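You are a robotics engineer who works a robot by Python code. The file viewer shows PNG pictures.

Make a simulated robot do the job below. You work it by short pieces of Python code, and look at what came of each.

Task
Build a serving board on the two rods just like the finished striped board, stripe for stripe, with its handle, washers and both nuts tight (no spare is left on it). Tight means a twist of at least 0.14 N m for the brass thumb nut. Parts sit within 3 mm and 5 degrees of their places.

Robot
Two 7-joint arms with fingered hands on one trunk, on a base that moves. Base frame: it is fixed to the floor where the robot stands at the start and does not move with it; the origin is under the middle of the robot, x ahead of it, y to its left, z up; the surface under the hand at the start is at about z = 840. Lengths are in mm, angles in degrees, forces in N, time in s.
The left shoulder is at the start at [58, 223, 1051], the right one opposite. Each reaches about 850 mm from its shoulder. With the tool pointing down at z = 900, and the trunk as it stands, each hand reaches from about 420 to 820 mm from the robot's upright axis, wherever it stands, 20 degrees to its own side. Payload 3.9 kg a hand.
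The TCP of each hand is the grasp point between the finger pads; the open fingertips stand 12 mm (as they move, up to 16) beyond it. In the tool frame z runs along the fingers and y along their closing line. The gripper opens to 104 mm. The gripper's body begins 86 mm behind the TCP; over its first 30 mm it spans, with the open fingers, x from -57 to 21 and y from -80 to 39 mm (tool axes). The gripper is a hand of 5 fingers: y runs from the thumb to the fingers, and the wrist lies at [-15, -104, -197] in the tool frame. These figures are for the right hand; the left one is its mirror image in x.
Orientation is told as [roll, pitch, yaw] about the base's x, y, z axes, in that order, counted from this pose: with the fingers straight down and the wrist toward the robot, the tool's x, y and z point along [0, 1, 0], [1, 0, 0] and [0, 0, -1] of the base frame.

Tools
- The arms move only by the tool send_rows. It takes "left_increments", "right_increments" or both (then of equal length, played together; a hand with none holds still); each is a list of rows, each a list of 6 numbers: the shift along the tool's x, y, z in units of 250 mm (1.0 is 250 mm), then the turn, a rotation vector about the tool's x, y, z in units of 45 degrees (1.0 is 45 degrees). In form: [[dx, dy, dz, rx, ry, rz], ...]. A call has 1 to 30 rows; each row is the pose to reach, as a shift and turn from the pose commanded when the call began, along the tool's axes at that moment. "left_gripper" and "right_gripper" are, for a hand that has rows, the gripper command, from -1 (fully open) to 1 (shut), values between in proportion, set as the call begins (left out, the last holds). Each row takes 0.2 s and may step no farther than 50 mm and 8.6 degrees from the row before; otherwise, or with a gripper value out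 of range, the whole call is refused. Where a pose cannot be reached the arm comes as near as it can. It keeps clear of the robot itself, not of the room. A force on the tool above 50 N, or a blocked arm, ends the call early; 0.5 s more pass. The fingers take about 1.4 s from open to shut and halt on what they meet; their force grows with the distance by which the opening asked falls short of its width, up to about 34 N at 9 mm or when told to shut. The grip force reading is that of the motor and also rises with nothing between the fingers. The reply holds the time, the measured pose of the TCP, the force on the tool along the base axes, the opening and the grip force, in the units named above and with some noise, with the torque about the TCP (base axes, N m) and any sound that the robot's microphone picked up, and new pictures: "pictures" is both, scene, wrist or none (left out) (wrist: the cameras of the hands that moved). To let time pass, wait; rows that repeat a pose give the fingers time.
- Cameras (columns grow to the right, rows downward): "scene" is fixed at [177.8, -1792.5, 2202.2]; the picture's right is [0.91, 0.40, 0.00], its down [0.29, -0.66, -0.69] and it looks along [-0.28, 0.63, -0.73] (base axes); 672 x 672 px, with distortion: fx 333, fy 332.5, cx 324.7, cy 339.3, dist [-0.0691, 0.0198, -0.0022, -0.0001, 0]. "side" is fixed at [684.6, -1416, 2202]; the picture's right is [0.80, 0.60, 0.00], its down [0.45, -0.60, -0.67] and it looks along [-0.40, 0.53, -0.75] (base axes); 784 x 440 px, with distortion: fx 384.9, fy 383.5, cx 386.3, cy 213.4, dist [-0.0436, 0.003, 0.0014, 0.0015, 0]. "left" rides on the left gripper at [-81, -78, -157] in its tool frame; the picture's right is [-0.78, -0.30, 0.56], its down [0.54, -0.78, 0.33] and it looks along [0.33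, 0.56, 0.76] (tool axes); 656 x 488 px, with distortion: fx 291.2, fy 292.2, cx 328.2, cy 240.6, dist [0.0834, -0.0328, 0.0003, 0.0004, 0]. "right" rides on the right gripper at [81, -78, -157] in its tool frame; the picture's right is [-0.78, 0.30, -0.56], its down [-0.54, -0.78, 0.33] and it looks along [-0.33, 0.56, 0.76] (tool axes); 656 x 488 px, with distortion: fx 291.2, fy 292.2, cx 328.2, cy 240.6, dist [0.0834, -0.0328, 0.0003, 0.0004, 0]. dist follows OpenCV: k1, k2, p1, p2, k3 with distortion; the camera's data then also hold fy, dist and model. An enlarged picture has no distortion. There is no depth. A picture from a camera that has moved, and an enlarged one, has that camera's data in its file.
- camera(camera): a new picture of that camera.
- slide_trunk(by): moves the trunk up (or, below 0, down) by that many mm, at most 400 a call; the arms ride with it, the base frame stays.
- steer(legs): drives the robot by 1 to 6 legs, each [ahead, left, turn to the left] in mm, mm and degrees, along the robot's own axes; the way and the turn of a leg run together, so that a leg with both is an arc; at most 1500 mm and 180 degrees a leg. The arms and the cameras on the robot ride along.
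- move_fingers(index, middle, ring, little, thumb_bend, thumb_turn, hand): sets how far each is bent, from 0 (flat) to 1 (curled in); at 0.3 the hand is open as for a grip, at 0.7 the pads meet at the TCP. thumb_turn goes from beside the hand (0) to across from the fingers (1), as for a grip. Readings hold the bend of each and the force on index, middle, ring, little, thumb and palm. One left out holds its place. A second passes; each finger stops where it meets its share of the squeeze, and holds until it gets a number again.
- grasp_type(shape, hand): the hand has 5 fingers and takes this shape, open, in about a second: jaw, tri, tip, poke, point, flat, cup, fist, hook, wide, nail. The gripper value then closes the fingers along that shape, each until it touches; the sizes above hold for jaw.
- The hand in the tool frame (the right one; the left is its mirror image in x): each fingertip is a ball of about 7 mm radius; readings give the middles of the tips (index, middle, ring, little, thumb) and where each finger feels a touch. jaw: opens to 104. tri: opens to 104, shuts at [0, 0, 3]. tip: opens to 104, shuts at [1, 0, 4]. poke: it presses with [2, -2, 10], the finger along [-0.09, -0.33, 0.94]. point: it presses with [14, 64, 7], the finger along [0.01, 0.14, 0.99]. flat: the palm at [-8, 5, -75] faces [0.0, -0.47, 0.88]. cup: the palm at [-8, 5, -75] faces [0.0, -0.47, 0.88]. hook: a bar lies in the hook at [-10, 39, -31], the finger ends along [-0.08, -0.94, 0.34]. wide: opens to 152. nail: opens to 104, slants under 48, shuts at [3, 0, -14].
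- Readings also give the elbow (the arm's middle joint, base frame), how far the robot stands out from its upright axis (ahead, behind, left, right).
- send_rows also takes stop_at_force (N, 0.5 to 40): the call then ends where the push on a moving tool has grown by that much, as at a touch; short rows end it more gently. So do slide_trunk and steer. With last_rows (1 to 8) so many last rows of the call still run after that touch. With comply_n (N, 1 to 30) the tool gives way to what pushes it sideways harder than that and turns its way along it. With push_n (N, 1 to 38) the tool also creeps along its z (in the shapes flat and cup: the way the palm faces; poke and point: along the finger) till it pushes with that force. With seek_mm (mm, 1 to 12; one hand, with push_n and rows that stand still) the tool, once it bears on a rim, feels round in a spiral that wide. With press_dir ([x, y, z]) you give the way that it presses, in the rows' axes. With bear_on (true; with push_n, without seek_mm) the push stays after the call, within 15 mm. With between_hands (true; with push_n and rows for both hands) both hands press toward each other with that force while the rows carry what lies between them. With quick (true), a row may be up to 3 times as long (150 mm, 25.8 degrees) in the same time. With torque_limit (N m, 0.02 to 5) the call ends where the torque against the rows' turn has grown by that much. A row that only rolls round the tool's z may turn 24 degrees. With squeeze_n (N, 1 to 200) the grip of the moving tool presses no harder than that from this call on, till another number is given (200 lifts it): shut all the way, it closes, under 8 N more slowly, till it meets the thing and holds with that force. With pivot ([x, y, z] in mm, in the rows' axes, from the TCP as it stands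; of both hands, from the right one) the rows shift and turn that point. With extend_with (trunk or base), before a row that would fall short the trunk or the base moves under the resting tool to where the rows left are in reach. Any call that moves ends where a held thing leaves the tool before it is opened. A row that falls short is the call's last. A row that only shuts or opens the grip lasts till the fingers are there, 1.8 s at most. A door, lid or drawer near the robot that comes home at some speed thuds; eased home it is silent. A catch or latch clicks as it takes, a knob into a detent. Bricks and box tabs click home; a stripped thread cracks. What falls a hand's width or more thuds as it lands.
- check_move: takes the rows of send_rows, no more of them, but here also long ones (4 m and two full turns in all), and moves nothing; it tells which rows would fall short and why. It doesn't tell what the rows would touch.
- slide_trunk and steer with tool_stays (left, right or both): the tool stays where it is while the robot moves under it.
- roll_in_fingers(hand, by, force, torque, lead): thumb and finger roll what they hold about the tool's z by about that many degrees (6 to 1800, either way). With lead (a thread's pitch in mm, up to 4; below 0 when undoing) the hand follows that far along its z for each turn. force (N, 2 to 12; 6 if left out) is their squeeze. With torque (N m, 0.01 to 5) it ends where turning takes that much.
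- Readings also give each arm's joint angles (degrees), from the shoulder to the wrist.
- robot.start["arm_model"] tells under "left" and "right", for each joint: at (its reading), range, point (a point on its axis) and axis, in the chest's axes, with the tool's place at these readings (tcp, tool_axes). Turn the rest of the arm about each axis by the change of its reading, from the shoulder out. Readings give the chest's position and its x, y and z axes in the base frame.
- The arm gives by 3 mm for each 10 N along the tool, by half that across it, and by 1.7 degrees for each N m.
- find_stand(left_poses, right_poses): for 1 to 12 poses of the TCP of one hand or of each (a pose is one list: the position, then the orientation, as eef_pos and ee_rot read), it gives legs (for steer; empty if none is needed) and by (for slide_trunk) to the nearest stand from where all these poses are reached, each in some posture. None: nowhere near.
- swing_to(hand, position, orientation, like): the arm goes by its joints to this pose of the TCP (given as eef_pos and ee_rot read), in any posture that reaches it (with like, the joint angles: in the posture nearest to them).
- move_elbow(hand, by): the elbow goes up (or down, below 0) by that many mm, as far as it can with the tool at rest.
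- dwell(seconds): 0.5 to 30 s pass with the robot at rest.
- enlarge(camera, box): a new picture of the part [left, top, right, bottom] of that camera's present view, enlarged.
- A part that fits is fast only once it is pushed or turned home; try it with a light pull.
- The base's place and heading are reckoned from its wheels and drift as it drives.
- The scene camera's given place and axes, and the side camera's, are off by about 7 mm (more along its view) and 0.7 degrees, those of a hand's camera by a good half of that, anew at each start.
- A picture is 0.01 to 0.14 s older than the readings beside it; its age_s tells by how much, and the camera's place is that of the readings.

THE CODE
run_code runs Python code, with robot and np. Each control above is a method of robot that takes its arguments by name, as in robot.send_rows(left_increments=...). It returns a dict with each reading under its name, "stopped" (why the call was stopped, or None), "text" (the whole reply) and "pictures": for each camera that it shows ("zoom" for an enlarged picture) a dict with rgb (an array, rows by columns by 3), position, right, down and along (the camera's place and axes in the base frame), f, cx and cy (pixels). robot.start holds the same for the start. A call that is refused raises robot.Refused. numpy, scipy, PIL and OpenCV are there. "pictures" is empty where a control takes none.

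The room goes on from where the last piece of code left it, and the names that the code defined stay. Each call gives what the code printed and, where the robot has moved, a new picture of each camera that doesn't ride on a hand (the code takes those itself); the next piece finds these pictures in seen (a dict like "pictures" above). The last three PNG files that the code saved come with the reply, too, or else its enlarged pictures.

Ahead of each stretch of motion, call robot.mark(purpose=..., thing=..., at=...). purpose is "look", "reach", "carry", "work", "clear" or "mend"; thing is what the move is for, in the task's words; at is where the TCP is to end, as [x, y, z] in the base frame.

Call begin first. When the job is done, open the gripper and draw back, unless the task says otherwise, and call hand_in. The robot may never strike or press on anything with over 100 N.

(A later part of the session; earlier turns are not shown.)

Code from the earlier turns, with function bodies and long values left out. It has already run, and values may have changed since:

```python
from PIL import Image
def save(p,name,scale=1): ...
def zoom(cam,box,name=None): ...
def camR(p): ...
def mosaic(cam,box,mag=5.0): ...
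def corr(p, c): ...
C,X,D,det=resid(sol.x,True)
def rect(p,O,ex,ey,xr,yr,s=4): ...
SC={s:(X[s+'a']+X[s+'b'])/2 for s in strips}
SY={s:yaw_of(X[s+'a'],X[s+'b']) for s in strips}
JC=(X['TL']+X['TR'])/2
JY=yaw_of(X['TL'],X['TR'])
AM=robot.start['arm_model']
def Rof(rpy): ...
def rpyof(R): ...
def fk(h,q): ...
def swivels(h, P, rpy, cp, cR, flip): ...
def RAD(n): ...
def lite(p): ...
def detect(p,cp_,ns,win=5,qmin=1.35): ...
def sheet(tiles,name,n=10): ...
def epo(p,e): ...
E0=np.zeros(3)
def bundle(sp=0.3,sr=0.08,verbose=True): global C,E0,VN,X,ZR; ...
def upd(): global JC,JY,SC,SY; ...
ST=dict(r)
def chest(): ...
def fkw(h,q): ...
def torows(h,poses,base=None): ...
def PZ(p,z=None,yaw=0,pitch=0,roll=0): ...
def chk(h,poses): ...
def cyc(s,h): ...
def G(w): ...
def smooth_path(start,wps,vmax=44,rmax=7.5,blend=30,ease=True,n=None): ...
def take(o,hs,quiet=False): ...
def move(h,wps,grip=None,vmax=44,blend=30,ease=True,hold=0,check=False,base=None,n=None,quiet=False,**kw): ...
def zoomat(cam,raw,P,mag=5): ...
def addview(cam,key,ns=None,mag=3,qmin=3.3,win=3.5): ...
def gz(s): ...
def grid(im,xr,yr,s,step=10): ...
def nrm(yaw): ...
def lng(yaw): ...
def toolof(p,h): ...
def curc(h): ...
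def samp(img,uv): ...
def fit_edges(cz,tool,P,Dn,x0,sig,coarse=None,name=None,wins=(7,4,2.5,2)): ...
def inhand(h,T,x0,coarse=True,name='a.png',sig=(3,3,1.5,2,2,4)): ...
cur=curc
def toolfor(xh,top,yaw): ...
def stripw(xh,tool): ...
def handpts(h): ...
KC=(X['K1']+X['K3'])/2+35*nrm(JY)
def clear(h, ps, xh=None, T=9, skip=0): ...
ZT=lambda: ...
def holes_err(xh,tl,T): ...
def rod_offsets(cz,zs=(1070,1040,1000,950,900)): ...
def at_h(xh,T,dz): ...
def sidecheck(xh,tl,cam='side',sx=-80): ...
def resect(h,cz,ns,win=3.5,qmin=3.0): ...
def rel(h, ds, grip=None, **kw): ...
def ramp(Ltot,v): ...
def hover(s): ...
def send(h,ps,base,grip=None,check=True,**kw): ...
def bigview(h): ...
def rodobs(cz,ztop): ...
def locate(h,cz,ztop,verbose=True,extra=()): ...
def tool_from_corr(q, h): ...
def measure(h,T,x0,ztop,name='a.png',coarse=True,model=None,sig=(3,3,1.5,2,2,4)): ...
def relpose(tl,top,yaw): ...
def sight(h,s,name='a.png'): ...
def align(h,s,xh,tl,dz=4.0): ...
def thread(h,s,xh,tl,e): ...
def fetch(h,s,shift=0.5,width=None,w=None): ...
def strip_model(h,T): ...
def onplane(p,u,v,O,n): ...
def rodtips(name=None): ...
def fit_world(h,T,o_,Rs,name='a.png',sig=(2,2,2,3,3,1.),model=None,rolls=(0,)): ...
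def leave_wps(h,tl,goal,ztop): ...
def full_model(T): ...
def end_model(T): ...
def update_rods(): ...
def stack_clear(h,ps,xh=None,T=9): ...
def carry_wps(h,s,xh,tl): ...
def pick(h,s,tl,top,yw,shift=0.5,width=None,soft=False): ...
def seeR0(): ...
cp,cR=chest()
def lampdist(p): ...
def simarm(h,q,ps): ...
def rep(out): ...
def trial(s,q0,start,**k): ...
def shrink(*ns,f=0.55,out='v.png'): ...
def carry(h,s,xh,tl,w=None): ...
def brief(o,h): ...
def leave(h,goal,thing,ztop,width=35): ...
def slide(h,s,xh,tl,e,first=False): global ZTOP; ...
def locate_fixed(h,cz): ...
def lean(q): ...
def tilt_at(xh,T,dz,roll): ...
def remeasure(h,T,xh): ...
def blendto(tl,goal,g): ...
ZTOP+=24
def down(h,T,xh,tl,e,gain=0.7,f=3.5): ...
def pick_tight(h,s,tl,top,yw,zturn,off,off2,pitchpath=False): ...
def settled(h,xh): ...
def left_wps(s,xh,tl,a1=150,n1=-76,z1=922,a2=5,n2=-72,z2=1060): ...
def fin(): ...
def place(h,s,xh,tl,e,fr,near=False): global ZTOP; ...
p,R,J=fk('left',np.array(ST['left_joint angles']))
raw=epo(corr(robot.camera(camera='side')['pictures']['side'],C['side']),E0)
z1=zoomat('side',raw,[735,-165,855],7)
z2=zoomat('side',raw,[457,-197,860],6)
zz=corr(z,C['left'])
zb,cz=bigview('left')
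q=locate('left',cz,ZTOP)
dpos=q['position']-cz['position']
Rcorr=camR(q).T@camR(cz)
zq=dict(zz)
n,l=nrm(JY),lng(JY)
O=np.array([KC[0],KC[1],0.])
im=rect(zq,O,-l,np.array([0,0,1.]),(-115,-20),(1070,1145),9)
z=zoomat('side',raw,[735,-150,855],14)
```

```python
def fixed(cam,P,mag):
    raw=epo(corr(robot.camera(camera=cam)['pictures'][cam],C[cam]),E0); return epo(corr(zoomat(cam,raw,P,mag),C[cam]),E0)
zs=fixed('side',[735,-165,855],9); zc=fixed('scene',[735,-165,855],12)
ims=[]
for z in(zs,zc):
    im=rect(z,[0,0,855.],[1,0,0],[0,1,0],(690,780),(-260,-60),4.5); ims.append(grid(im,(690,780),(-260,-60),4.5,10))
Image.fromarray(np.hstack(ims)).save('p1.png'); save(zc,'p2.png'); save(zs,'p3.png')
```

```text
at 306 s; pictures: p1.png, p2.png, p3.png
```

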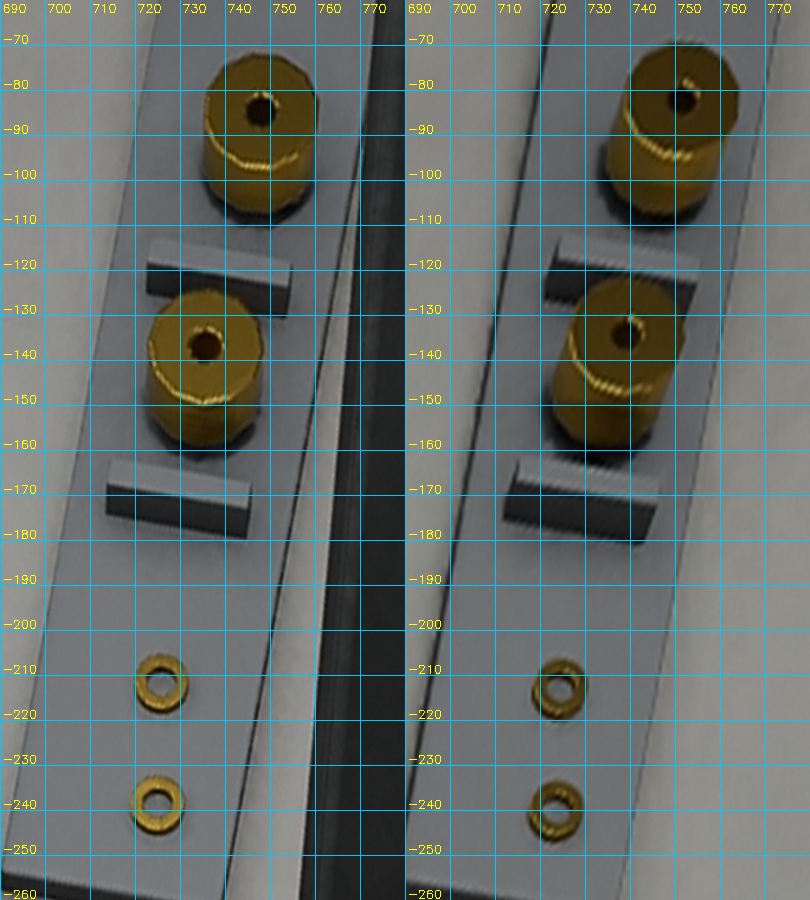

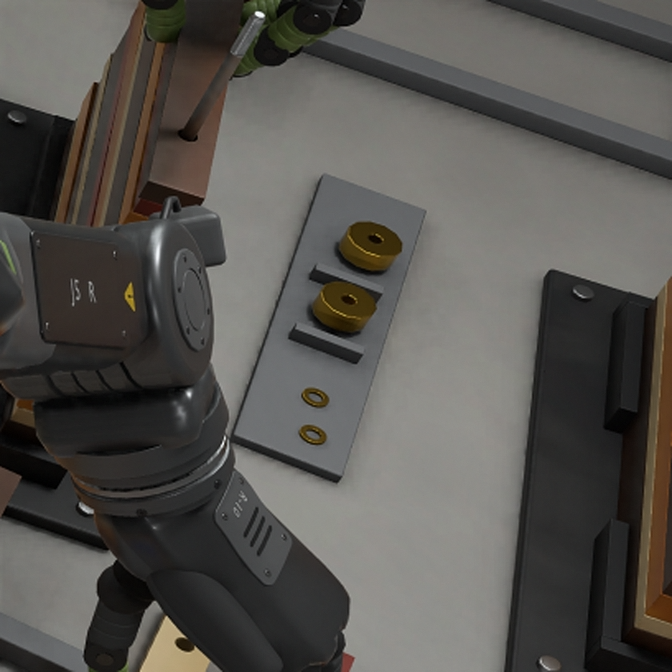

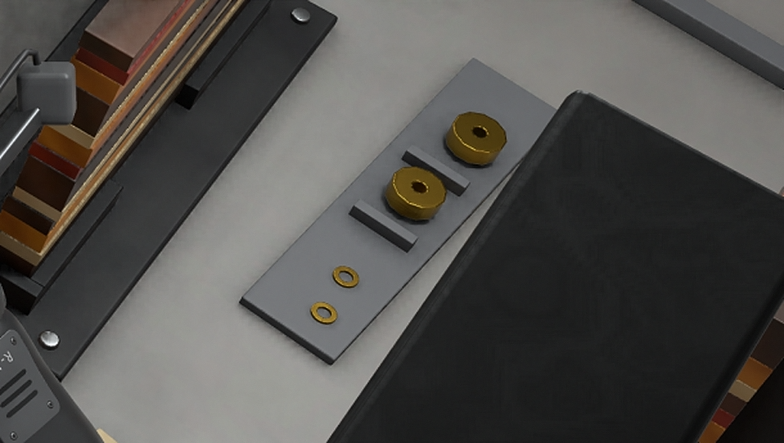

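```python
cp=np.array(ST['chest position'],float); cR=np.array(ST['chest axes']).T
def boxd(Q,c,hn,hl,z1):
    L=Q-np.r_[c[:2],0]; return np.linalg.norm(np.c_[(np.abs(L@nrm(JY))-hn).clip(0),(np.abs(L@lng(JY))-hl).clip(0),(Q[:,2]-z1).clip(0)],axis=1)
def boardd(Q,c,full=True):
    d=boxd(Q,c,12.5,121,1087.5 if full else ZTOP)
    if full: d=np.minimum(d,np.minimum(boxd(Q,c,7,45,1132),boxd(Q,c,13,93,1110)))
    else:
        for k in('TL','TR'): d=np.minimum(d,np.hypot(np.linalg.norm(Q[:,:2]-X[k][:2],axis=1),(Q[:,2]-X[k][2]).clip(0))-3)
    return d
def armclear(h,q,cp_=None,full=True):
    cp_=cp if cp_ is None else cp_
    p,R,J=fk(h,q); J=J@cR.T+cp_; p=cR@p+cp_; R=cR@R; sg=1 if h=='right' else -1
    seg=lambda a,b,n:np.array([a+(b-a)*t for t in np.linspace(0,1,n)])
    fore=np.vstack([seg(J[3],J[4],4),seg(J[4],J[5],9),seg(J[5],p+R@[-15*sg,-60,-120],4)]); up=seg(J[1],J[3],8); cam=(p+R@[81*sg,-78,-157])[None]
    return dict(fore=round(boardd(fore,JC,full).min()-45),cam=round(boardd(cam,JC,full).min()-24),ref=round(min(boardd(fore,KC).min()-45,boardd(cam,KC).min()-24)),lamp=round(min(lampdist(x) for x in np.vstack([up,fore]))),el=J[3].round().tolist())
def scan(h,P,rpy,cp_=None,step=15):
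    cp_=cp if cp_ is None else cp_
    for m,q,el in swivels(h,P,rpy,cp_,cR,False)[::max(1,step//10)]:
        if m>-2: print('   ',m,q.tolist(),armclear(h,q,cp_))
for nm,h_,P,yw in [('N1','left',X['N1']+[0,0,1],-75),('N2','left',X['N2']+[0,0,1],-85),('W1','left',X['W1']+[0,0,0],-105),('W1','right',X['W1'],95),('W2','right',X['W2'],90),('TL','left',X['TL'],-5),('TL','left',X['TL'],-60),('TR','left',X['TR'],-50)]:
    print(nm,h_,yw); scan(h_,P,[0,0,yw],step=20)
```

```text
N1 left -75
    17 [84.0, 29.0, -125.0, 66.0, 147.0, -30.0, -71.0] {'fore': 83, 'cam': 20, 'ref': 95, 'lamp': 191, 'el': [533.0, 154.0, 1238.0]}
    42 [74.0, 33.0, -105.0, 66.0, 122.0, -37.0, -58.0] {'fore': 82, 'cam': 20, 'ref': 97, 'lamp': 217, 'el': [515.0, 173.0, 1196.0]}
    56 [64.0, 33.0, -85.0, 66.0, 104.0, -45.0, -52.0] {'fore': 81, 'cam': 15, 'ref': 92, 'lamp': 246, 'el': [500.0, 174.0, 1156.0]}
    54 [54.0, 31.0, -65.0, 66.0, 89.0, -55.0, -51.0] {'fore': 83, 'cam': 18, 'ref': 92, 'lamp': 275, 'el': [482.0, 167.0, 1116.0]}
    49 [45.0, 26.0, -45.0, 66.0, 74.0, -65.0, -53.0] {'fore': 86, 'cam': 22, 'ref': 94, 'lamp': 306, 'el': [463.0, 147.0, 1078.0]}
    39 [38.0, 17.0, -25.0, 66.0, 59.0, -76.0, -58.0] {'fore': 74, 'cam': 20, 'ref': 96, 'lamp': 334, 'el': [445.0, 105.0, 1043.0]}
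    29 [35.0, 6.0, -5.0, 66.0, 41.0, -86.0, -66.0] {'fore': 59, 'cam': 23, 'ref': 97, 'lamp': 352, 'el': [435.0, 50.0, 1025.0]}
N2 left -85
    14 [83.0, 22.0, -125.0, 62.0, 150.0, -34.0, -77.0] {'fore': 61, 'cam': -3, 'ref': 83, 'lamp': 215, 'el': [544.0, 116.0, 1231.0]}
    40 [74.0, 26.0, -105.0, 62.0, 124.0, -41.0, -65.0] {'fore': 63, 'cam': -2, 'ref': 82, 'lamp': 236, 'el': [529.0, 136.0, 1192.0]}
    49 [65.0, 26.0, -85.0, 62.0, 105.0, -50.0, -59.0] {'fore': 57, 'cam': 0, 'ref': 79, 'lamp': 263, 'el': [515.0, 137.0, 1154.0]}
    47 [55.0, 24.0, -65.0, 62.0, 89.0, -59.0, -58.0] {'fore': 54, 'cam': -1, 'ref': 80, 'lamp': 293, 'el': [495.0, 129.0, 1111.0]}
    42 [47.0, 19.0, -45.0, 62.0, 73.0, -70.0, -60.0] {'fore': 49, 'cam': 2, 'ref': 78, 'lamp': 318, 'el': [476.0, 108.0, 1076.0]}
    33 [40.0, 10.0, -25.0, 62.0, 57.0, -80.0, -65.0] {'fore': 31, 'cam': -3, 'ref': 83, 'lamp': 344, 'el': [455.0, 64.0, 1044.0]}
    22 [38.0, -1.0, -5.0, 62.0, 38.0, -89.0, -73.0] {'fore': 9, 'cam': 1, 'ref': 78, 'lamp': 357, 'el': [445.0, 9.0, 1034.0]}
W1 left -105
    8 [78.0, 7.0, -125.0, 41.0, 156.0, -52.0, -95.0] {'fore': 24, 'cam': 21, 'ref': 56, 'lamp': 278, 'el': [548.0, 31.0, 1201.0]}
    31 [72.0, 10.0, -105.0, 41.0, 133.0, -56.0, -88.0] {'fore': 22, 'cam': 22, 'ref': 55, 'lamp': 288, 'el': [540.0, 46.0, 1175.0]}
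    33 [65.0, 10.0, -85.0, 41.0, 112.0, -62.0, -83.0] {'fore': 13, 'cam': 20, 'ref': 56, 'lamp': 306, 'el': [528.0, 47.0, 1144.0]}
    31 [59.0, 8.0, -65.0, 41.0, 93.0, -70.0, -81.0] {'fore': 4, 'cam': 22, 'ref': 54, 'lamp': 321, 'el': [515.0, 38.0, 1119.0]}
    28 [53.0, 5.0, -45.0, 41.0, 74.0, -77.0, -82.0] {'fore': -1, 'cam': 22, 'ref': 55, 'lamp': 335, 'el': [500.0, 26.0, 1094.0]}
    22 [49.0, -1.0, -25.0, 41.0, 55.0, -84.0, -86.0] {'fore': -20, 'cam': 22, 'ref': 55, 'lamp': 348, 'el': [486.0, -1.0, 1079.0]}
    15 [47.0, -8.0, -5.0, 41.0, 35.0, -89.0, -91.0] {'fore': -41, 'cam': 22, 'ref': 55, 'lamp': 357, 'el': [475.0, -33.0, 1074.0]}
W1 right 95
    7 [77.0, -0.0, -125.0, 34.0, 157.0, -53.0, -93.0] {'fore': 31, 'cam': 25, 'ref': 52, 'lamp': 606, 'el': [507.0, -420.0, 1196.0]}
    25 [71.0, 2.0, -105.0, 34.0, 133.0, -56.0, -86.0] {'fore': 23, 'cam': 21, 'ref': 56, 'lamp': 617, 'el': [499.0, -428.0, 1169.0]}
    26 [66.0, 3.0, -85.0, 34.0, 112.0, -62.0, -82.0] {'fore': 25, 'cam': 25, 'ref': 52, 'lamp': 622, 'el': [490.0, -432.0, 1149.0]}
    24 [60.0, 1.0, -65.0, 34.0, 91.0, -68.0, -81.0] {'fore': 13, 'cam': 22, 'ref': 55, 'lamp': 621, 'el': [479.0, -421.0, 1124.0]}
    21 [55.0, -2.0, -45.0, 34.0, 72.0, -74.0, -82.0] {'fore': 5, 'cam': 22, 'ref': 55, 'lamp': 625, 'el': [468.0, -407.0, 1105.0]}
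    16 [52.0, -7.0, -25.0, 34.0, 52.0, -80.0, -85.0] {'fore': -9, 'cam': 23, 'ref': 54, 'lamp': 620, 'el': [460.0, -384.0, 1095.0]}
    10 [50.0, -13.0, -5.0, 34.0, 33.0, -84.0, -90.0] {'fore': -28, 'cam': 20, 'ref': 57, 'lamp': 614, 'el': [453.0, -356.0, 1091.0]}
W2 right 90
    8 [79.0, 6.0, -125.0, 43.0, 156.0, -47.0, -89.0] {'fore': 50, 'cam': 18, 'ref': 62, 'lamp': 628, 'el': [507.0, -454.0, 1207.0]}
    32 [72.0, 9.0, -105.0, 43.0, 131.0, -51.0, -81.0] {'fore': 49, 'cam': 17, 'ref': 64, 'lamp': 640, 'el': [496.0, -468.0, 1175.0]}
    32 [65.0, 9.0, -85.0, 43.0, 110.0, -58.0, -76.0] {'fore': 42, 'cam': 15, 'ref': 64, 'lamp': 636, 'el': [484.0, -466.0, 1144.0]}
    30 [58.0, 7.0, -65.0, 43.0, 90.0, -66.0, -74.0] {'fore': 34, 'cam': 15, 'ref': 64, 'lamp': 636, 'el': [470.0, -455.0, 1114.0]}
    26 [52.0, 3.0, -45.0, 43.0, 72.0, -73.0, -76.0] {'fore': 24, 'cam': 15, 'ref': 64, 'lamp': 637, 'el': [456.0, -435.0, 1090.0]}
    20 [48.0, -3.0, -25.0, 43.0, 53.0, -81.0, -80.0] {'fore': 9, 'cam': 16, 'ref': 63, 'lamp': 636, 'el': [447.0, -406.0, 1075.0]}
    13 [46.0, -10.0, -5.0, 43.0, 33.0, -86.0, -86.0] {'fore': -7, 'cam': 17, 'ref': 63, 'lamp': 634, 'el': [441.0, -372.0, 1071.0]}
TL left -5
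    2 [144.0, 17.0, -145.0, 130.0, 68.0, -42.0, 114.0] {'fore': 75, 'cam': 126, 'ref': 295, 'lamp': 123, 'el': [436.0, 103.0, 1527.0]}
    14 [127.0, 33.0, -125.0, 130.0, 66.0, -64.0, 102.0] {'fore': 77, 'cam': 127, 'ref': 295, 'lamp': 59, 'el': [477.0, 179.0, 1442.0]}
    14 [109.0, 40.0, -105.0, 130.0, 62.0, -79.0, 95.0] {'fore': 77, 'cam': 129, 'ref': 295, 'lamp': 58, 'el': [496.0, 209.0, 1361.0]}
    14 [91.0, 41.0, -85.0, 130.0, 57.0, -92.0, 87.0] {'fore': 79, 'cam': 131, 'ref': 296, 'lamp': 121, 'el': [506.0, 212.0, 1286.0]}
    10 [72.0, 37.0, -65.0, 130.0, 49.0, -105.0, 77.0] {'fore': 76, 'cam': 128, 'ref': 295, 'lamp': 202, 'el': [506.0, 195.0, 1204.0]}
TL left -60
    2 [138.0, 36.0, -145.0, 121.0, 110.0, -19.0, 8.0] {'fore': 84, 'cam': 154, 'ref': 262, 'lamp': 62, 'el': [439.0, 201.0, 1471.0]}
    22 [123.0, 47.0, -125.0, 121.0, 95.0, -35.0, 16.0] {'fore': 82, 'cam': 153, 'ref': 261, 'lamp': 37, 'el': [452.0, 246.0, 1399.0]}
    23 [107.0, 52.0, -105.0, 121.0, 88.0, -48.0, 17.0] {'fore': 83, 'cam': 153, 'ref': 261, 'lamp': 50, 'el': [459.0, 263.0, 1339.0]}
    23 [90.0, 53.0, -85.0, 121.0, 83.0, -58.0, 16.0] {'fore': 82, 'cam': 152, 'ref': 261, 'lamp': 99, 'el': [464.0, 266.0, 1282.0]}
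    23 [74.0, 50.0, -65.0, 121.0, 79.0, -70.0, 14.0] {'fore': 85, 'cam': 155, 'ref': 262, 'lamp': 154, 'el': [468.0, 255.0, 1226.0]}
    23 [58.0, 43.0, -45.0, 121.0, 73.0, -84.0, 10.0] {'fore': 83, 'cam': 154, 'ref': 262, 'lamp': 217, 'el': [466.0, 229.0, 1160.0]}
    13 [45.0, 27.0, -25.0, 121.0, 62.0, -102.0, 2.0] {'fore': 84, 'cam': 153, 'ref': 261, 'lamp': 222, 'el': [463.0, 157.0, 1084.0]}
TR left -50
    22 [127.0, 13.0, -125.0, 113.0, 78.0, -32.0, 65.0] {'fore': 56, 'cam': 151, 'ref': 266, 'lamp': 118, 'el': [498.0, 70.0, 1465.0]}
    31 [109.0, 21.0, -105.0, 113.0, 72.0, -52.0, 57.0] {'fore': 58, 'cam': 153, 'ref': 267, 'lamp': 100, 'el': [534.0, 109.0, 1377.0]}
    31 [90.0, 23.0, -85.0, 113.0, 65.0, -69.0, 49.0] {'fore': 55, 'cam': 150, 'ref': 265, 'lamp': 169, 'el': [547.0, 118.0, 1282.0]}
    29 [71.0, 18.0, -65.0, 113.0, 55.0, -86.0, 40.0] {'fore': 53, 'cam': 149, 'ref': 265, 'lamp': 261, 'el': [538.0, 93.0, 1185.0]}
    12 [54.0, 6.0, -45.0, 113.0, 40.0, -103.0, 24.0] {'fore': 58, 'cam': 150, 'ref': 265, 'lamp': 332, 'el': [503.0, 32.0, 1099.0]}
at 306 s; pictures: none, as the robot has not moved
```

```python
def simrep(h,ps,q0=None,full=True,verbose=True):
    out=simarm(h,q0 if q0 is not None else ST[h+'_joint angles'],ps); cs=[armclear(h,o[1],None,full) for o in out]; rg=np.array(AM[h]['range'])
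    r={k:min(c[k] for c in cs) for k in('fore','cam','ref','lamp')}
    r.update(err=round(float(max(o[2] for o in out)),1),jm=round(min(np.minimum(o[1]-rg[:,0],rg[:,1]-o[1]).min() for o in out)),q=out[-1][1].round().tolist(),el=cs[-1]['el'])
    if verbose: print('  sim',r)
    return r
n,l=nrm(JY),lng(JY)
tl=cur('left'); a=tl[0]+[0,0,27]
def JP(dn,dl,z): p=JC+nrm(JY)*dn+lng(JY)*dl; p[2]=z; return p
PARKL=PZ([785,45,925],None,-68)
wl=[(a,tl[1]),(JP(-84,0,a[2]+2),Rof([0,0,JY])),(JP(-84,150,925),Rof([0,4,JY])),(JP(10,245,920),Rof([0,0,-18])),PARKL]
ps=smooth_path(tl,wl,blend=28); print(len(ps),clear('left',[tl]+ps),stack_clear('left',ps[1:])); simrep('left',[tl]+ps,full=False)
print(robot.check_move(left_increments=torows('left',ps,tl))['text'])
```

```text
19 [24.0, 1000000000.0, 113.0] 15
  sim {'fore': 46, 'cam': 78, 'ref': 177, 'lamp': 89, 'err': 0.1, 'jm': 3, 'q': [76.0, 45.0, -96.0, 61.0, 124.0, -50.0, -65.0], 'el': [485.0, 232.0, 1218.0]}
every row is in reach
left fingertips at the last pose, as now bent (base frame): [[787.0, 28.0, 918.0], [802.0, 34.0, 918.0], [818.0, 42.0, 923.0], [831.0, 49.0, 935.0], [780.0, 61.0, 919.0]]
at 306 s; pictures: scene, side
```

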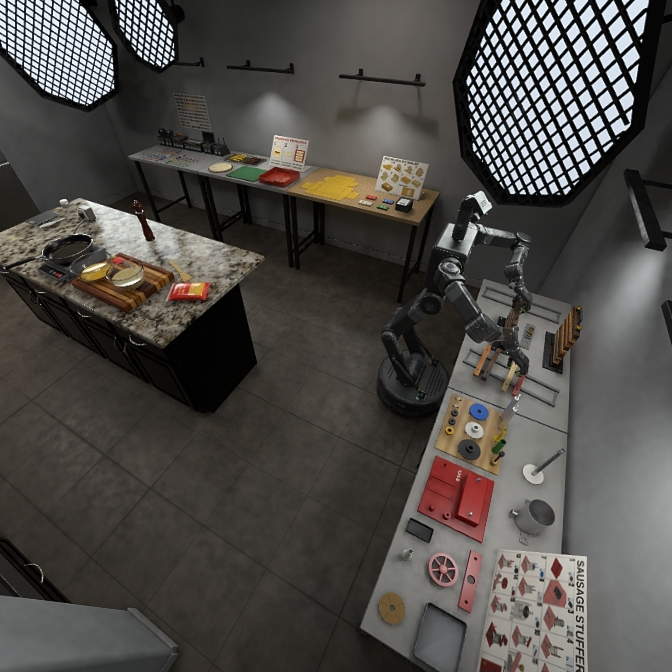

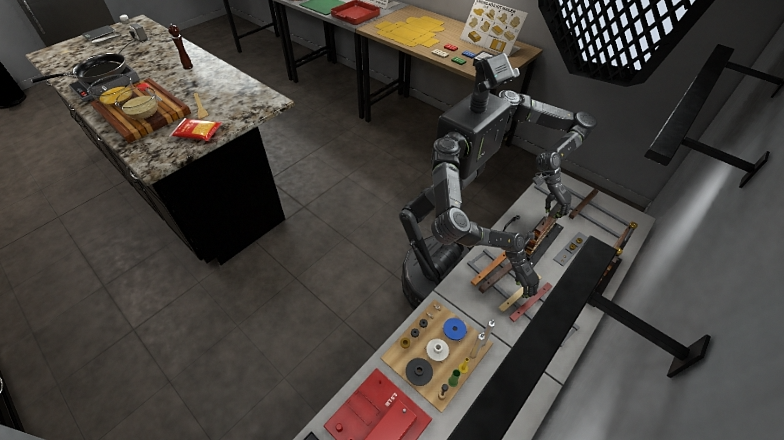

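```python
best=None
for z3,dl,dn,yw in[(912,235,10,-8),(912,225,20,-8),(910,215,25,-10)]:
    w=[(a,tl[1]),(JP(-84,0,a[2]+2),Rof([0,0,JY])),(JP(-84,150,915),Rof([0,4,JY])),(JP(dn,dl,z3),Rof([0,0,yw])),PZ([700,35,912],None,-22),PZ([785,40,915],None,-68)]
    ps=smooth_path(tl,w,blend=28); r=simrep('left',[tl]+ps,full=False); print(len(ps),stack_clear('left',ps[1:]))
    if r['fore']>30 and r['cam']>30 and(best is None or r['lamp']>best[0]): best=(r['lamp'],w,ps)
assert best[0]>=100
robot.mark(purpose='clear',thing='thin dark strip',at=best[1][-1][0].round(1).tolist())
send('left',[tl]+best[2],tl,grip=G(36)); update_rods()
```

```text
sim {'fore': 46, 'cam': 44, 'ref': 172, 'lamp': 104, 'err': 0.1, 'jm': 4, 'q': [74.0, 44.0, -95.0, 60.0, 123.0, -49.0, -65.0], 'el': [486.0, 228.0, 1211.0]}
20 15
  sim {'fore': 46, 'cam': 38, 'ref': 172, 'lamp': 104, 'err': 0.1, 'jm': 4, 'q': [74.0, 44.0, -94.0, 60.0, 123.0, -49.0, -65.0], 'el': [486.0, 228.0, 1211.0]}
20 14
  sim {'fore': 46, 'cam': 34, 'ref': 172, 'lamp': 104, 'err': 0.1, 'jm': 4, 'q': [74.0, 44.0, -95.0, 60.0, 123.0, -49.0, -65.0], 'el': [486.0, 228.0, 1212.0]}
20 15
l t=312.0 pos=[787.6, 41.0, 912.1] F=[0.3, 0.4, 0.6] w=36.1 ff=[0.0, 0.1, 0.0, 0.1, 0.0] el=[491, 230, 1218] 
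  rods [('TL', [-0.3, -0.6]), ('TR', [-0.2, -0.8]), ('TR', [-0.3, -1.0])] [601.87, -194.99, 1109.6] -4.86
at 312 s; pictures: scene, side, 1540_zoom.png, 1542_zoom.png, 1544_zoom.png
```

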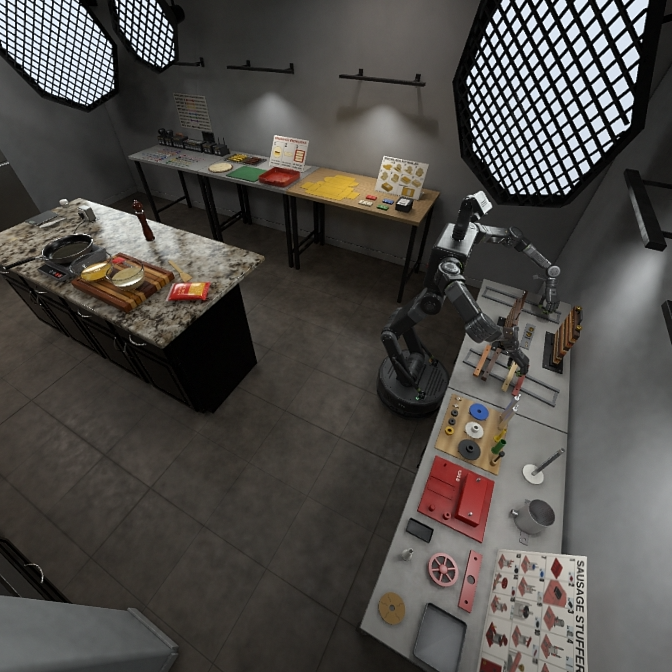

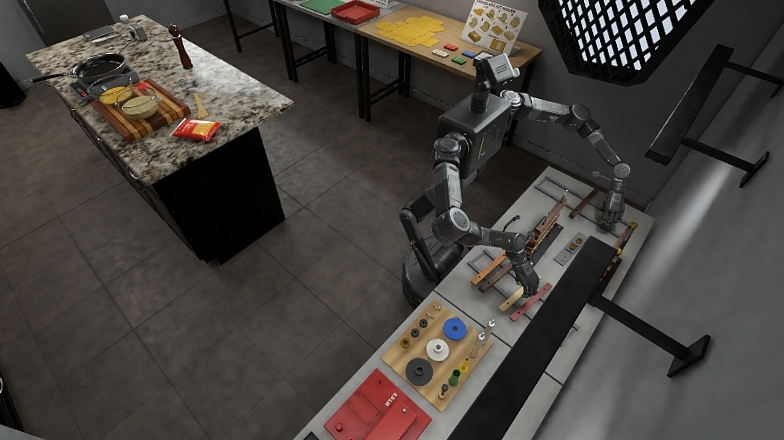

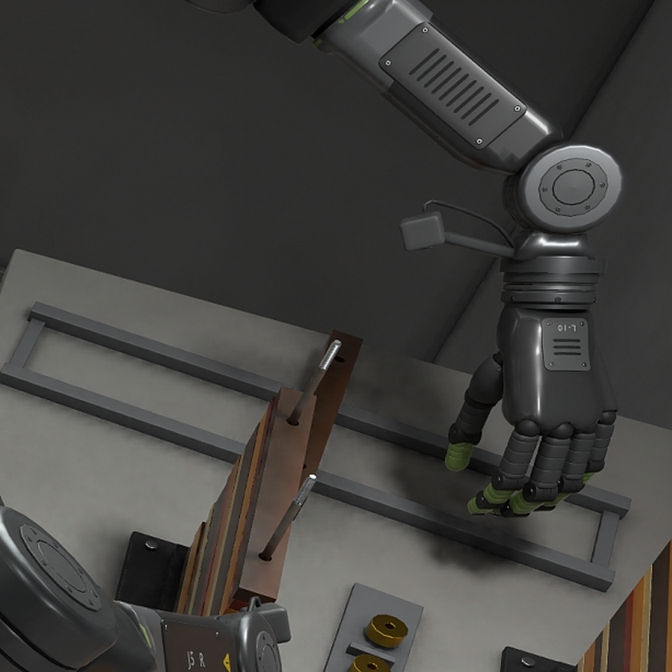

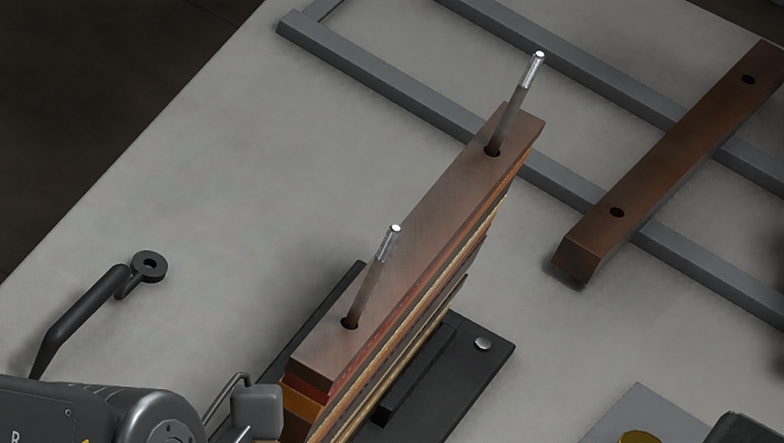

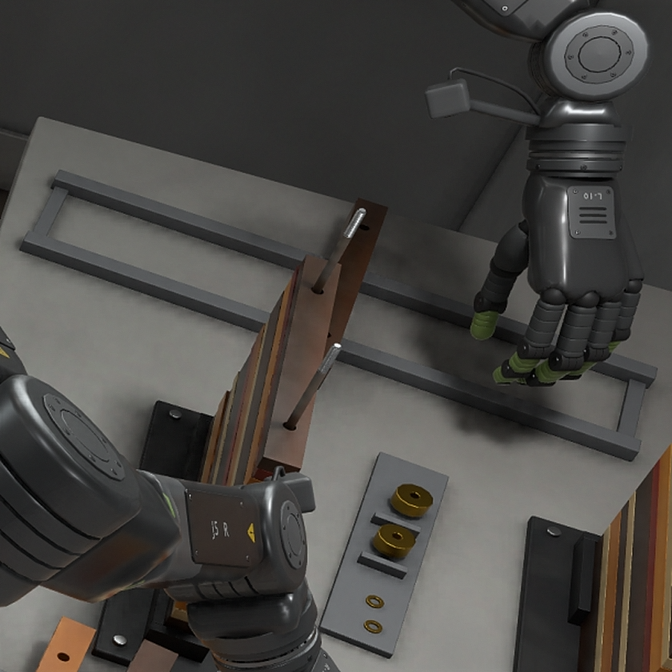

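```python
h,s='right','R4'
try:
    ty=min(t[1] for t in ST['right_fingertips'][:3]); print(ST['right_fingertips'])
    tl,top,yw,fr=sight(h,s); assert fr>0.6 and np.linalg.norm(top-SC[s])<5
    off=ty-19.6
    xh,tl=pick_tight(h,s,tl,top,yw,3.5,off,off+2.5)
    xs=settled(h,xh); xs[5]=min(xs[5],3.2)
    st=carry(h,s,xs,tl)
finally: fin()
```

```text
[[5.9, 24.6, 5.3], [-10.9, 23.1, 4.2], [-28.1, 23.9, -0.1], [-42.8, 24.7, -12.4], [0.0, -24.1, 3.8]]
  strip seen off by [1.01, -1.02, 0.03] 0.09 inliers 0.95
r t=315.0 pos=[642.4, -490.5, 860.5] F=[0.2, -0.4, -0.8] w=30.8 ff=[0.0, 0.1, 0.1, 0.0, 0.1] el=[381, -671, 1235] 
  before closing [0.8, 5.5, -2.7, -0.1, 0.1, 0.2] 0.98 None
r t=317.0 pos=[643.4, -488.0, 860.4] F=[0.9, 0.8, 0.5] w=16.1 ff=[11.6, 2.8, 3.5, 0.0, 17.9] el=[380, -672, 1236] 
  tips [[5.1, 15.5, 3.3], [-11.0, 14.7, 4.1], [-28.6, 13.0, 1.1], [-43.3, 10.6, -12.9], [1.2, -17.8, 4.4]]
inhand right [ 1.2 -0.3 -3.   0.1 -0.1  5.7] inliers 0.98
rows 14 clear [24.0, 10.0, 164.0] 37
r t=320.4 pos=[604.3, -195.6, 1129.5] F=[-0.5, -0.3, -0.6] w=15.9 ff=[10.6, 2.7, 4.8, 0.1, 18.2] el=[480, -502, 1405] 
  locate shift [0.21, -0.37, -0.13] rot [0.04, -0.13, 0.05] circles 5 / 7 rod {'TL': (4, 4), 'TR': (1, 1)}
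  inhand [0.61, 0.04, -3.12, 0.66, 0.07, 4.41] inliers 0.97
  holes [[3.1, -1.34, 15.04], [-0.94, -1.44, 14.47]] [0.19, 0.9, -6.31]
at 320 s; pictures: scene, side, v.png
```

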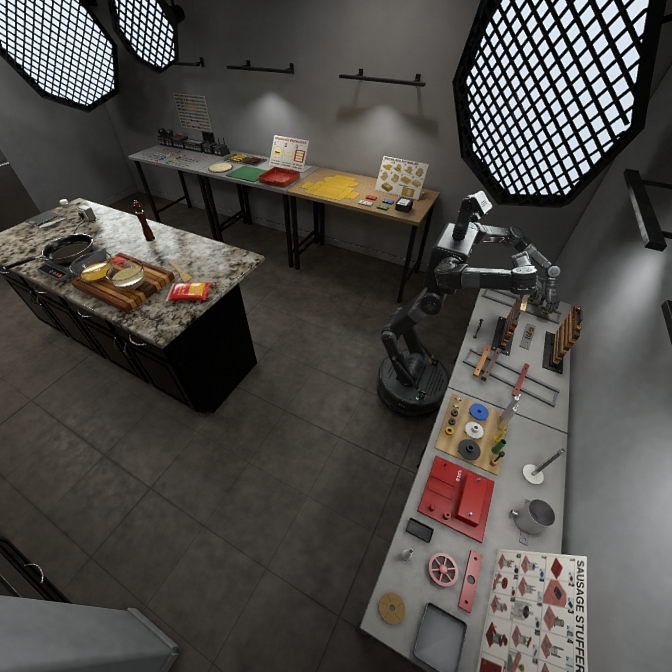

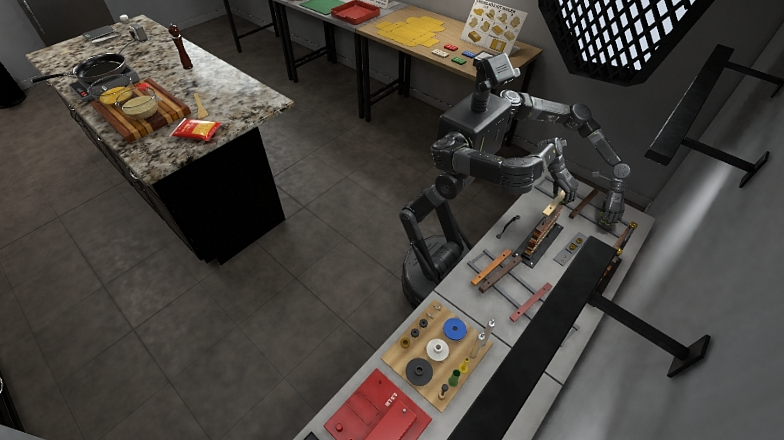

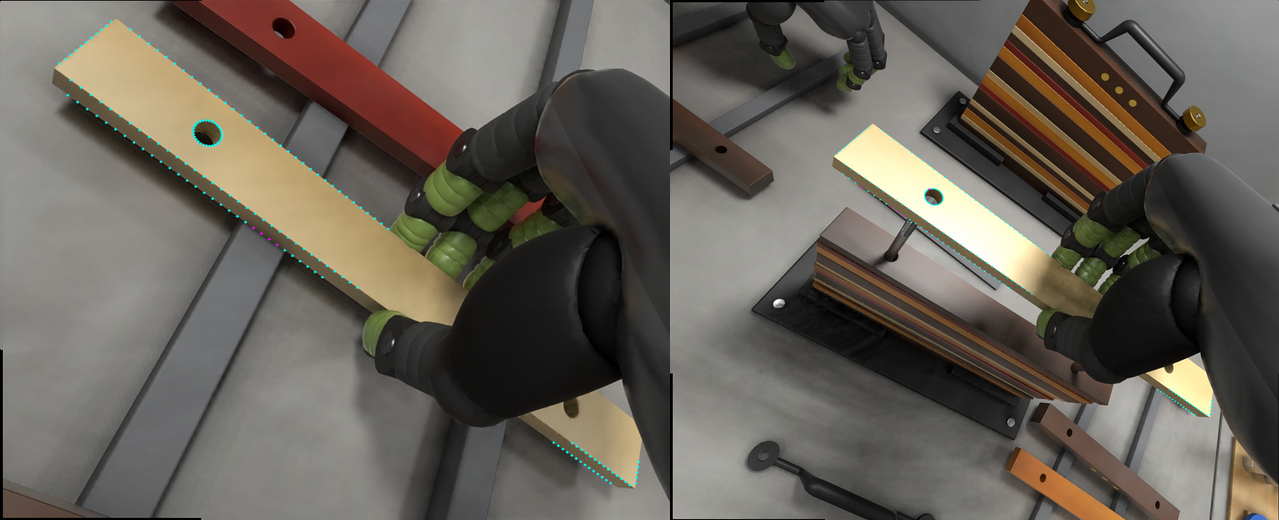

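```python
try:
    place(h,s,*st)
finally: fin()
```

```text
r t=321.2 pos=[603.2, -193.7, 1118.7] F=[-0.3, -0.2, 0.2] w=16.0 ff=[10.6, 3.0, 5.2, 0.0, 18.6] el=[482, -504, 1395] 
  locate shift [-1.36, -0.52, 1.14] rot [-0.01, -0.08, 0.03] circles 4 / 5 rod {'TL': (4, 4), 'TR': (0, 0)}
  inhand [0.65, -0.03, -3.14, 0.32, -0.54, 4.85] inliers 0.97
  holes [[-0.07, 0.61, 3.63], [-1.07, 0.46, 5.14]] [-0.55, -0.3, -5.22]
r t=323.5 pos=[603.4, -194.4, 1096.1] F=[0.0, 0.8, -0.7] w=16.0 ff=[10.9, 2.5, 5.0, 0.0, 18.4] el=[487, -503, 1387] 
  locate shift [-0.1, -0.56, -0.8] rot [-0.0, -0.17, 0.01] circles 5 / 5 rod {'TL': (3, 3), 'TR': (0, 0)}
  inhand [0.66, 0.03, -3.14, 0.21, -0.77, 5.06] inliers 0.96
  holes [[-1.08, -0.59, -17.01], [-0.93, -0.75, -16.58]] [-0.16, -0.16, -4.81]
r t=327.4 pos=[603.0, -195.7, 1041.6] F=[0.4, 0.3, -0.9] w=15.3 ff=[11.8, 1.7, 4.6, 0.0, 17.5] el=[498, -493, 1353] stopped in row 10 (right hand): the force on the tool change
  locate shift [0.67, -0.17, 0.34] rot [-0.06, -0.12, 0.01] circles 6 / 6 rod {'TL': (4, 4), 'TR': (2, 3)}
  inhand [0.5, -0.6, -3.2, -0.3, -1.1, 4.4] 0.96 holes [[-0.94, -0.89, -72.8], [0.85, -1.03, -71.31]] [-0.5, -0.7, -4.2]
  gap [-0.5  1. ]
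ZTOP 1046.3
at 327 s; pictures: scene, side, v.png
```

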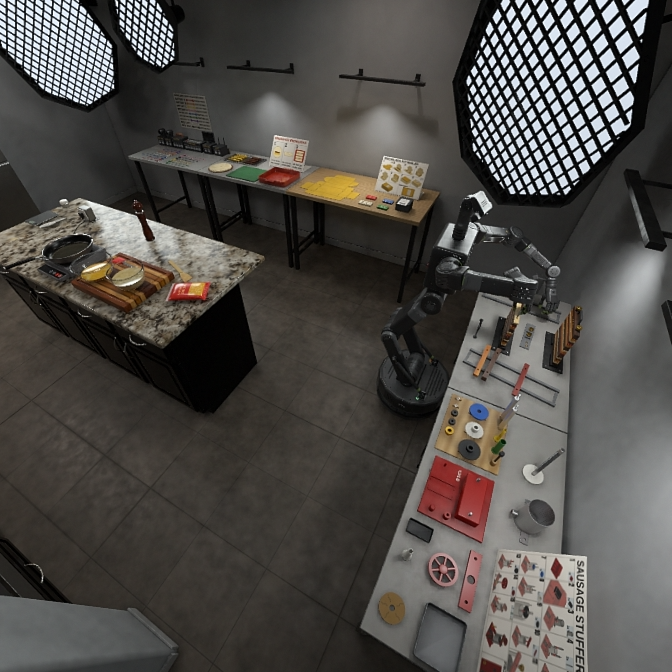

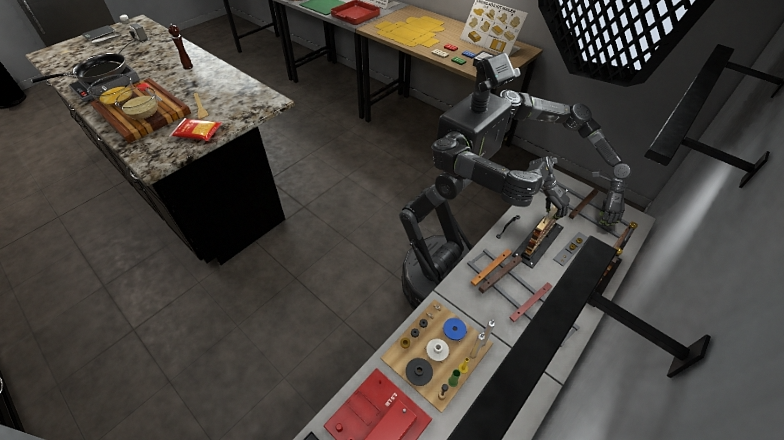

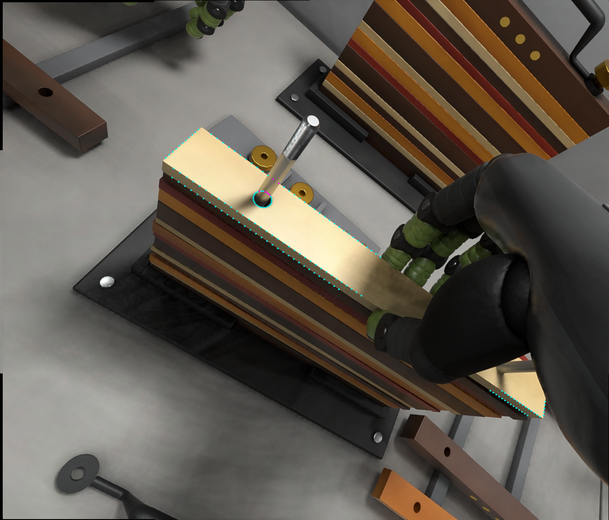

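```python
cp=np.array(ST['chest position'],float); print(cp)
tl=cur('right'); a=tl[0].copy(); a[2]=ZTOP+24; goal=PZ(SC['R1']-nrm(SY['R1'])*3,905,SY['R1'],pitch=2)
w=[(a,tl[1]),(JP(-84,0,a[2]+2),Rof([0,0,JY])),(JP(-86,-150,965),Rof([0,2,JY-4])),goal]
ps=smooth_path(tl,w,blend=28); print(len(ps),clear('right',[tl]+ps),stack_clear('right',ps[1:])); simrep('right',[tl]+ps,full=False)
print(robot.check_move(right_increments=torows('right',ps,tl))['text'])
assert stack_clear('right',ps[1:])>12
robot.mark(purpose='clear',thing='cream strip',at=goal[0].round(1).tolist())
send('right',[tl]+ps,tl,grip=G(31)); update_rods()
h,s='right','R1'
try:
    tl,top,yw,fr=sight(h,s); print(ST['right_fingertips'],ST['right_joint angles'],ST['chest position'])
finally: fin()
```

```text
[ 172.4 -181.1 1278.3]
11 [23.0, 1000000000.0, 204.0] 16
  sim {'fore': 56, 'cam': 106, 'ref': 279, 'lamp': 414, 'err': 0.0, 'jm': 1, 'q': [98.0, 55.0, -146.0, 137.0, 15.0, -67.0, 120.0], 'el': [367.0, -682.0, 1291.0]}
every row is in reach
right fingertips at the last pose, as now bent (base frame): [[509.0, -449.0, 901.0], [505.0, -466.0, 901.0], [498.0, -482.0, 905.0], [494.0, -496.0, 918.0], [475.0, -448.0, 903.0]]
r t=331.4 pos=[493.9, -453.6, 906.0] F=[0.2, -0.7, -0.5] w=28.4 ff=[0.1, 0.0, 0.1, 0.0, 0.0] el=[325, -705, 1243] 
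  rods [('TL', [-0.3, -0.6]), ('TR', [-0.4, -0.9]), ('TR', [-0.5, -1.0])] [601.75, -195.06, 1109.6] -4.91
  strip seen off by [4.9, -0.7, 1.09] 2.55 inliers 0.87
[[6.1, 22.7, 4.8], [-10.9, 22.7, 4.3], [-27.2, 22.5, 0.3], [-43.1, 23.6, -13.2], [-0.4, -23.8, 2.6]] [79.9, 63.3, -123.6, 137.1, 16.3, -72.3, 105.9] [171.0, -183.8, 1279.9]
at 331 s; pictures: scene, side, v.png
```

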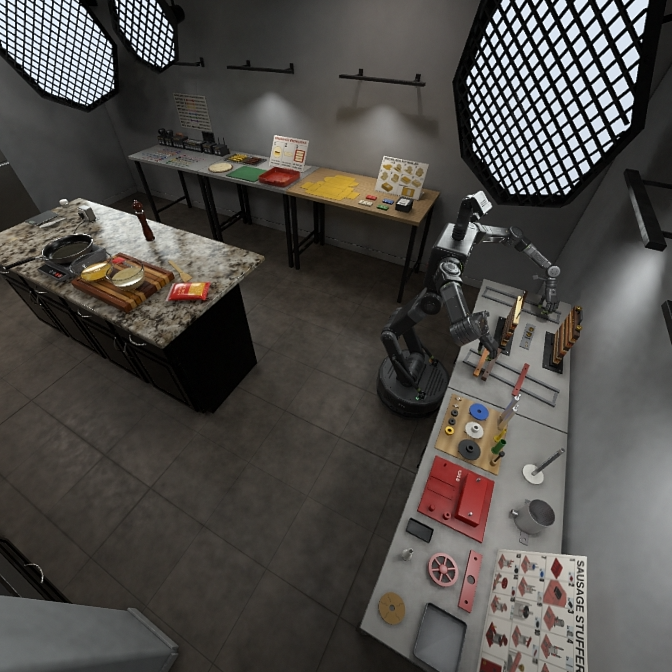

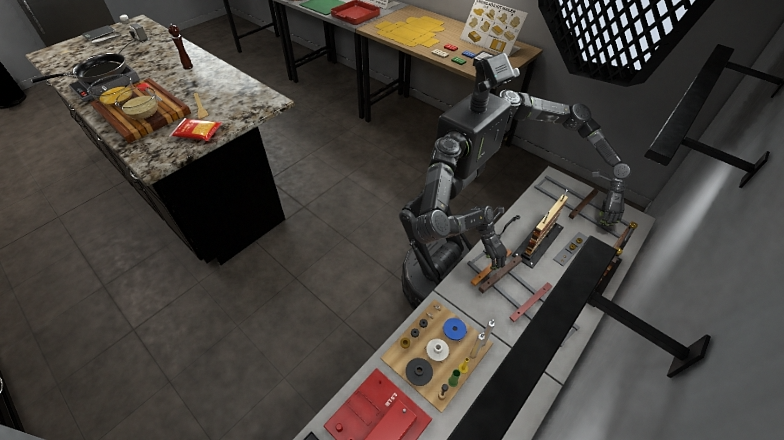

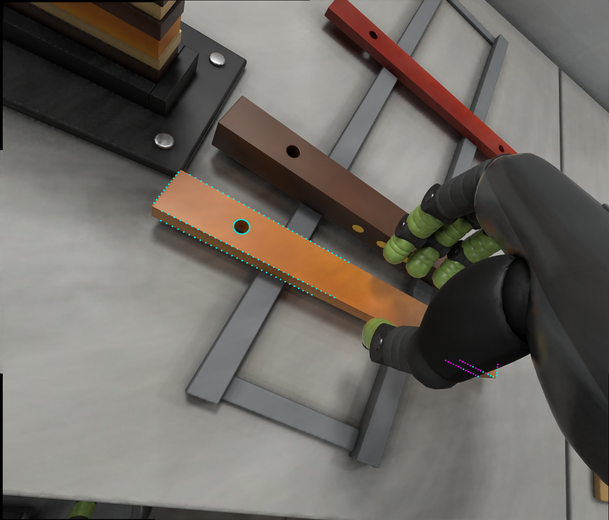

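```python
R1top,R1yw=top.copy(),yw
tl=cur('right'); z=mosaic('right',[250,130,470,380],4); cz=corr(z,C['right'])
im=rect(cz,tl[0]+tl[1]@[6,0,0],tl[1][:,1],-tl[1][:,2],(-45,70),(-20,60),8)
Image.fromarray(grid(im,(-45,70),(-20,60),8,5)).save('p1.png')
zs=fixed('side',tl[0],14); im=rect(zs,tl[0]+tl[1]@[-28,0,0],tl[1][:,1],-tl[1][:,2],(-45,70),(-20,60),8); Image.fromarray(grid(im,(-45,70),(-20,60),8,5)).save('p2.png')
z,cz=bigview('right'); P,Dn=strip_model('right',26); x0=relpose(tl,SC['R2'],SY['R2'])
x,fr=fit_edges(cz,tl,P,Dn,x0,np.array([2,2,1.2,.15,.15,2]),(np.arange(-3,3.1,1),np.arange(-4,4.1,.8),np.arange(-1,1.1,.5)),'p3.png')
o,Rs=stripw(x,tl); print((o-SC['R2']).round(2),rpyof(Rs)[2]-SY['R2'],fr, 'gap',(o-R1top)@nrm(R1yw)-24)
```

```text
[ 1.7 -0.  -0.1] 0.3071700495503382 0.815028901734104 gap 24.66017953230554
at 331 s; pictures: p1.png, p2.png, p3.png
```

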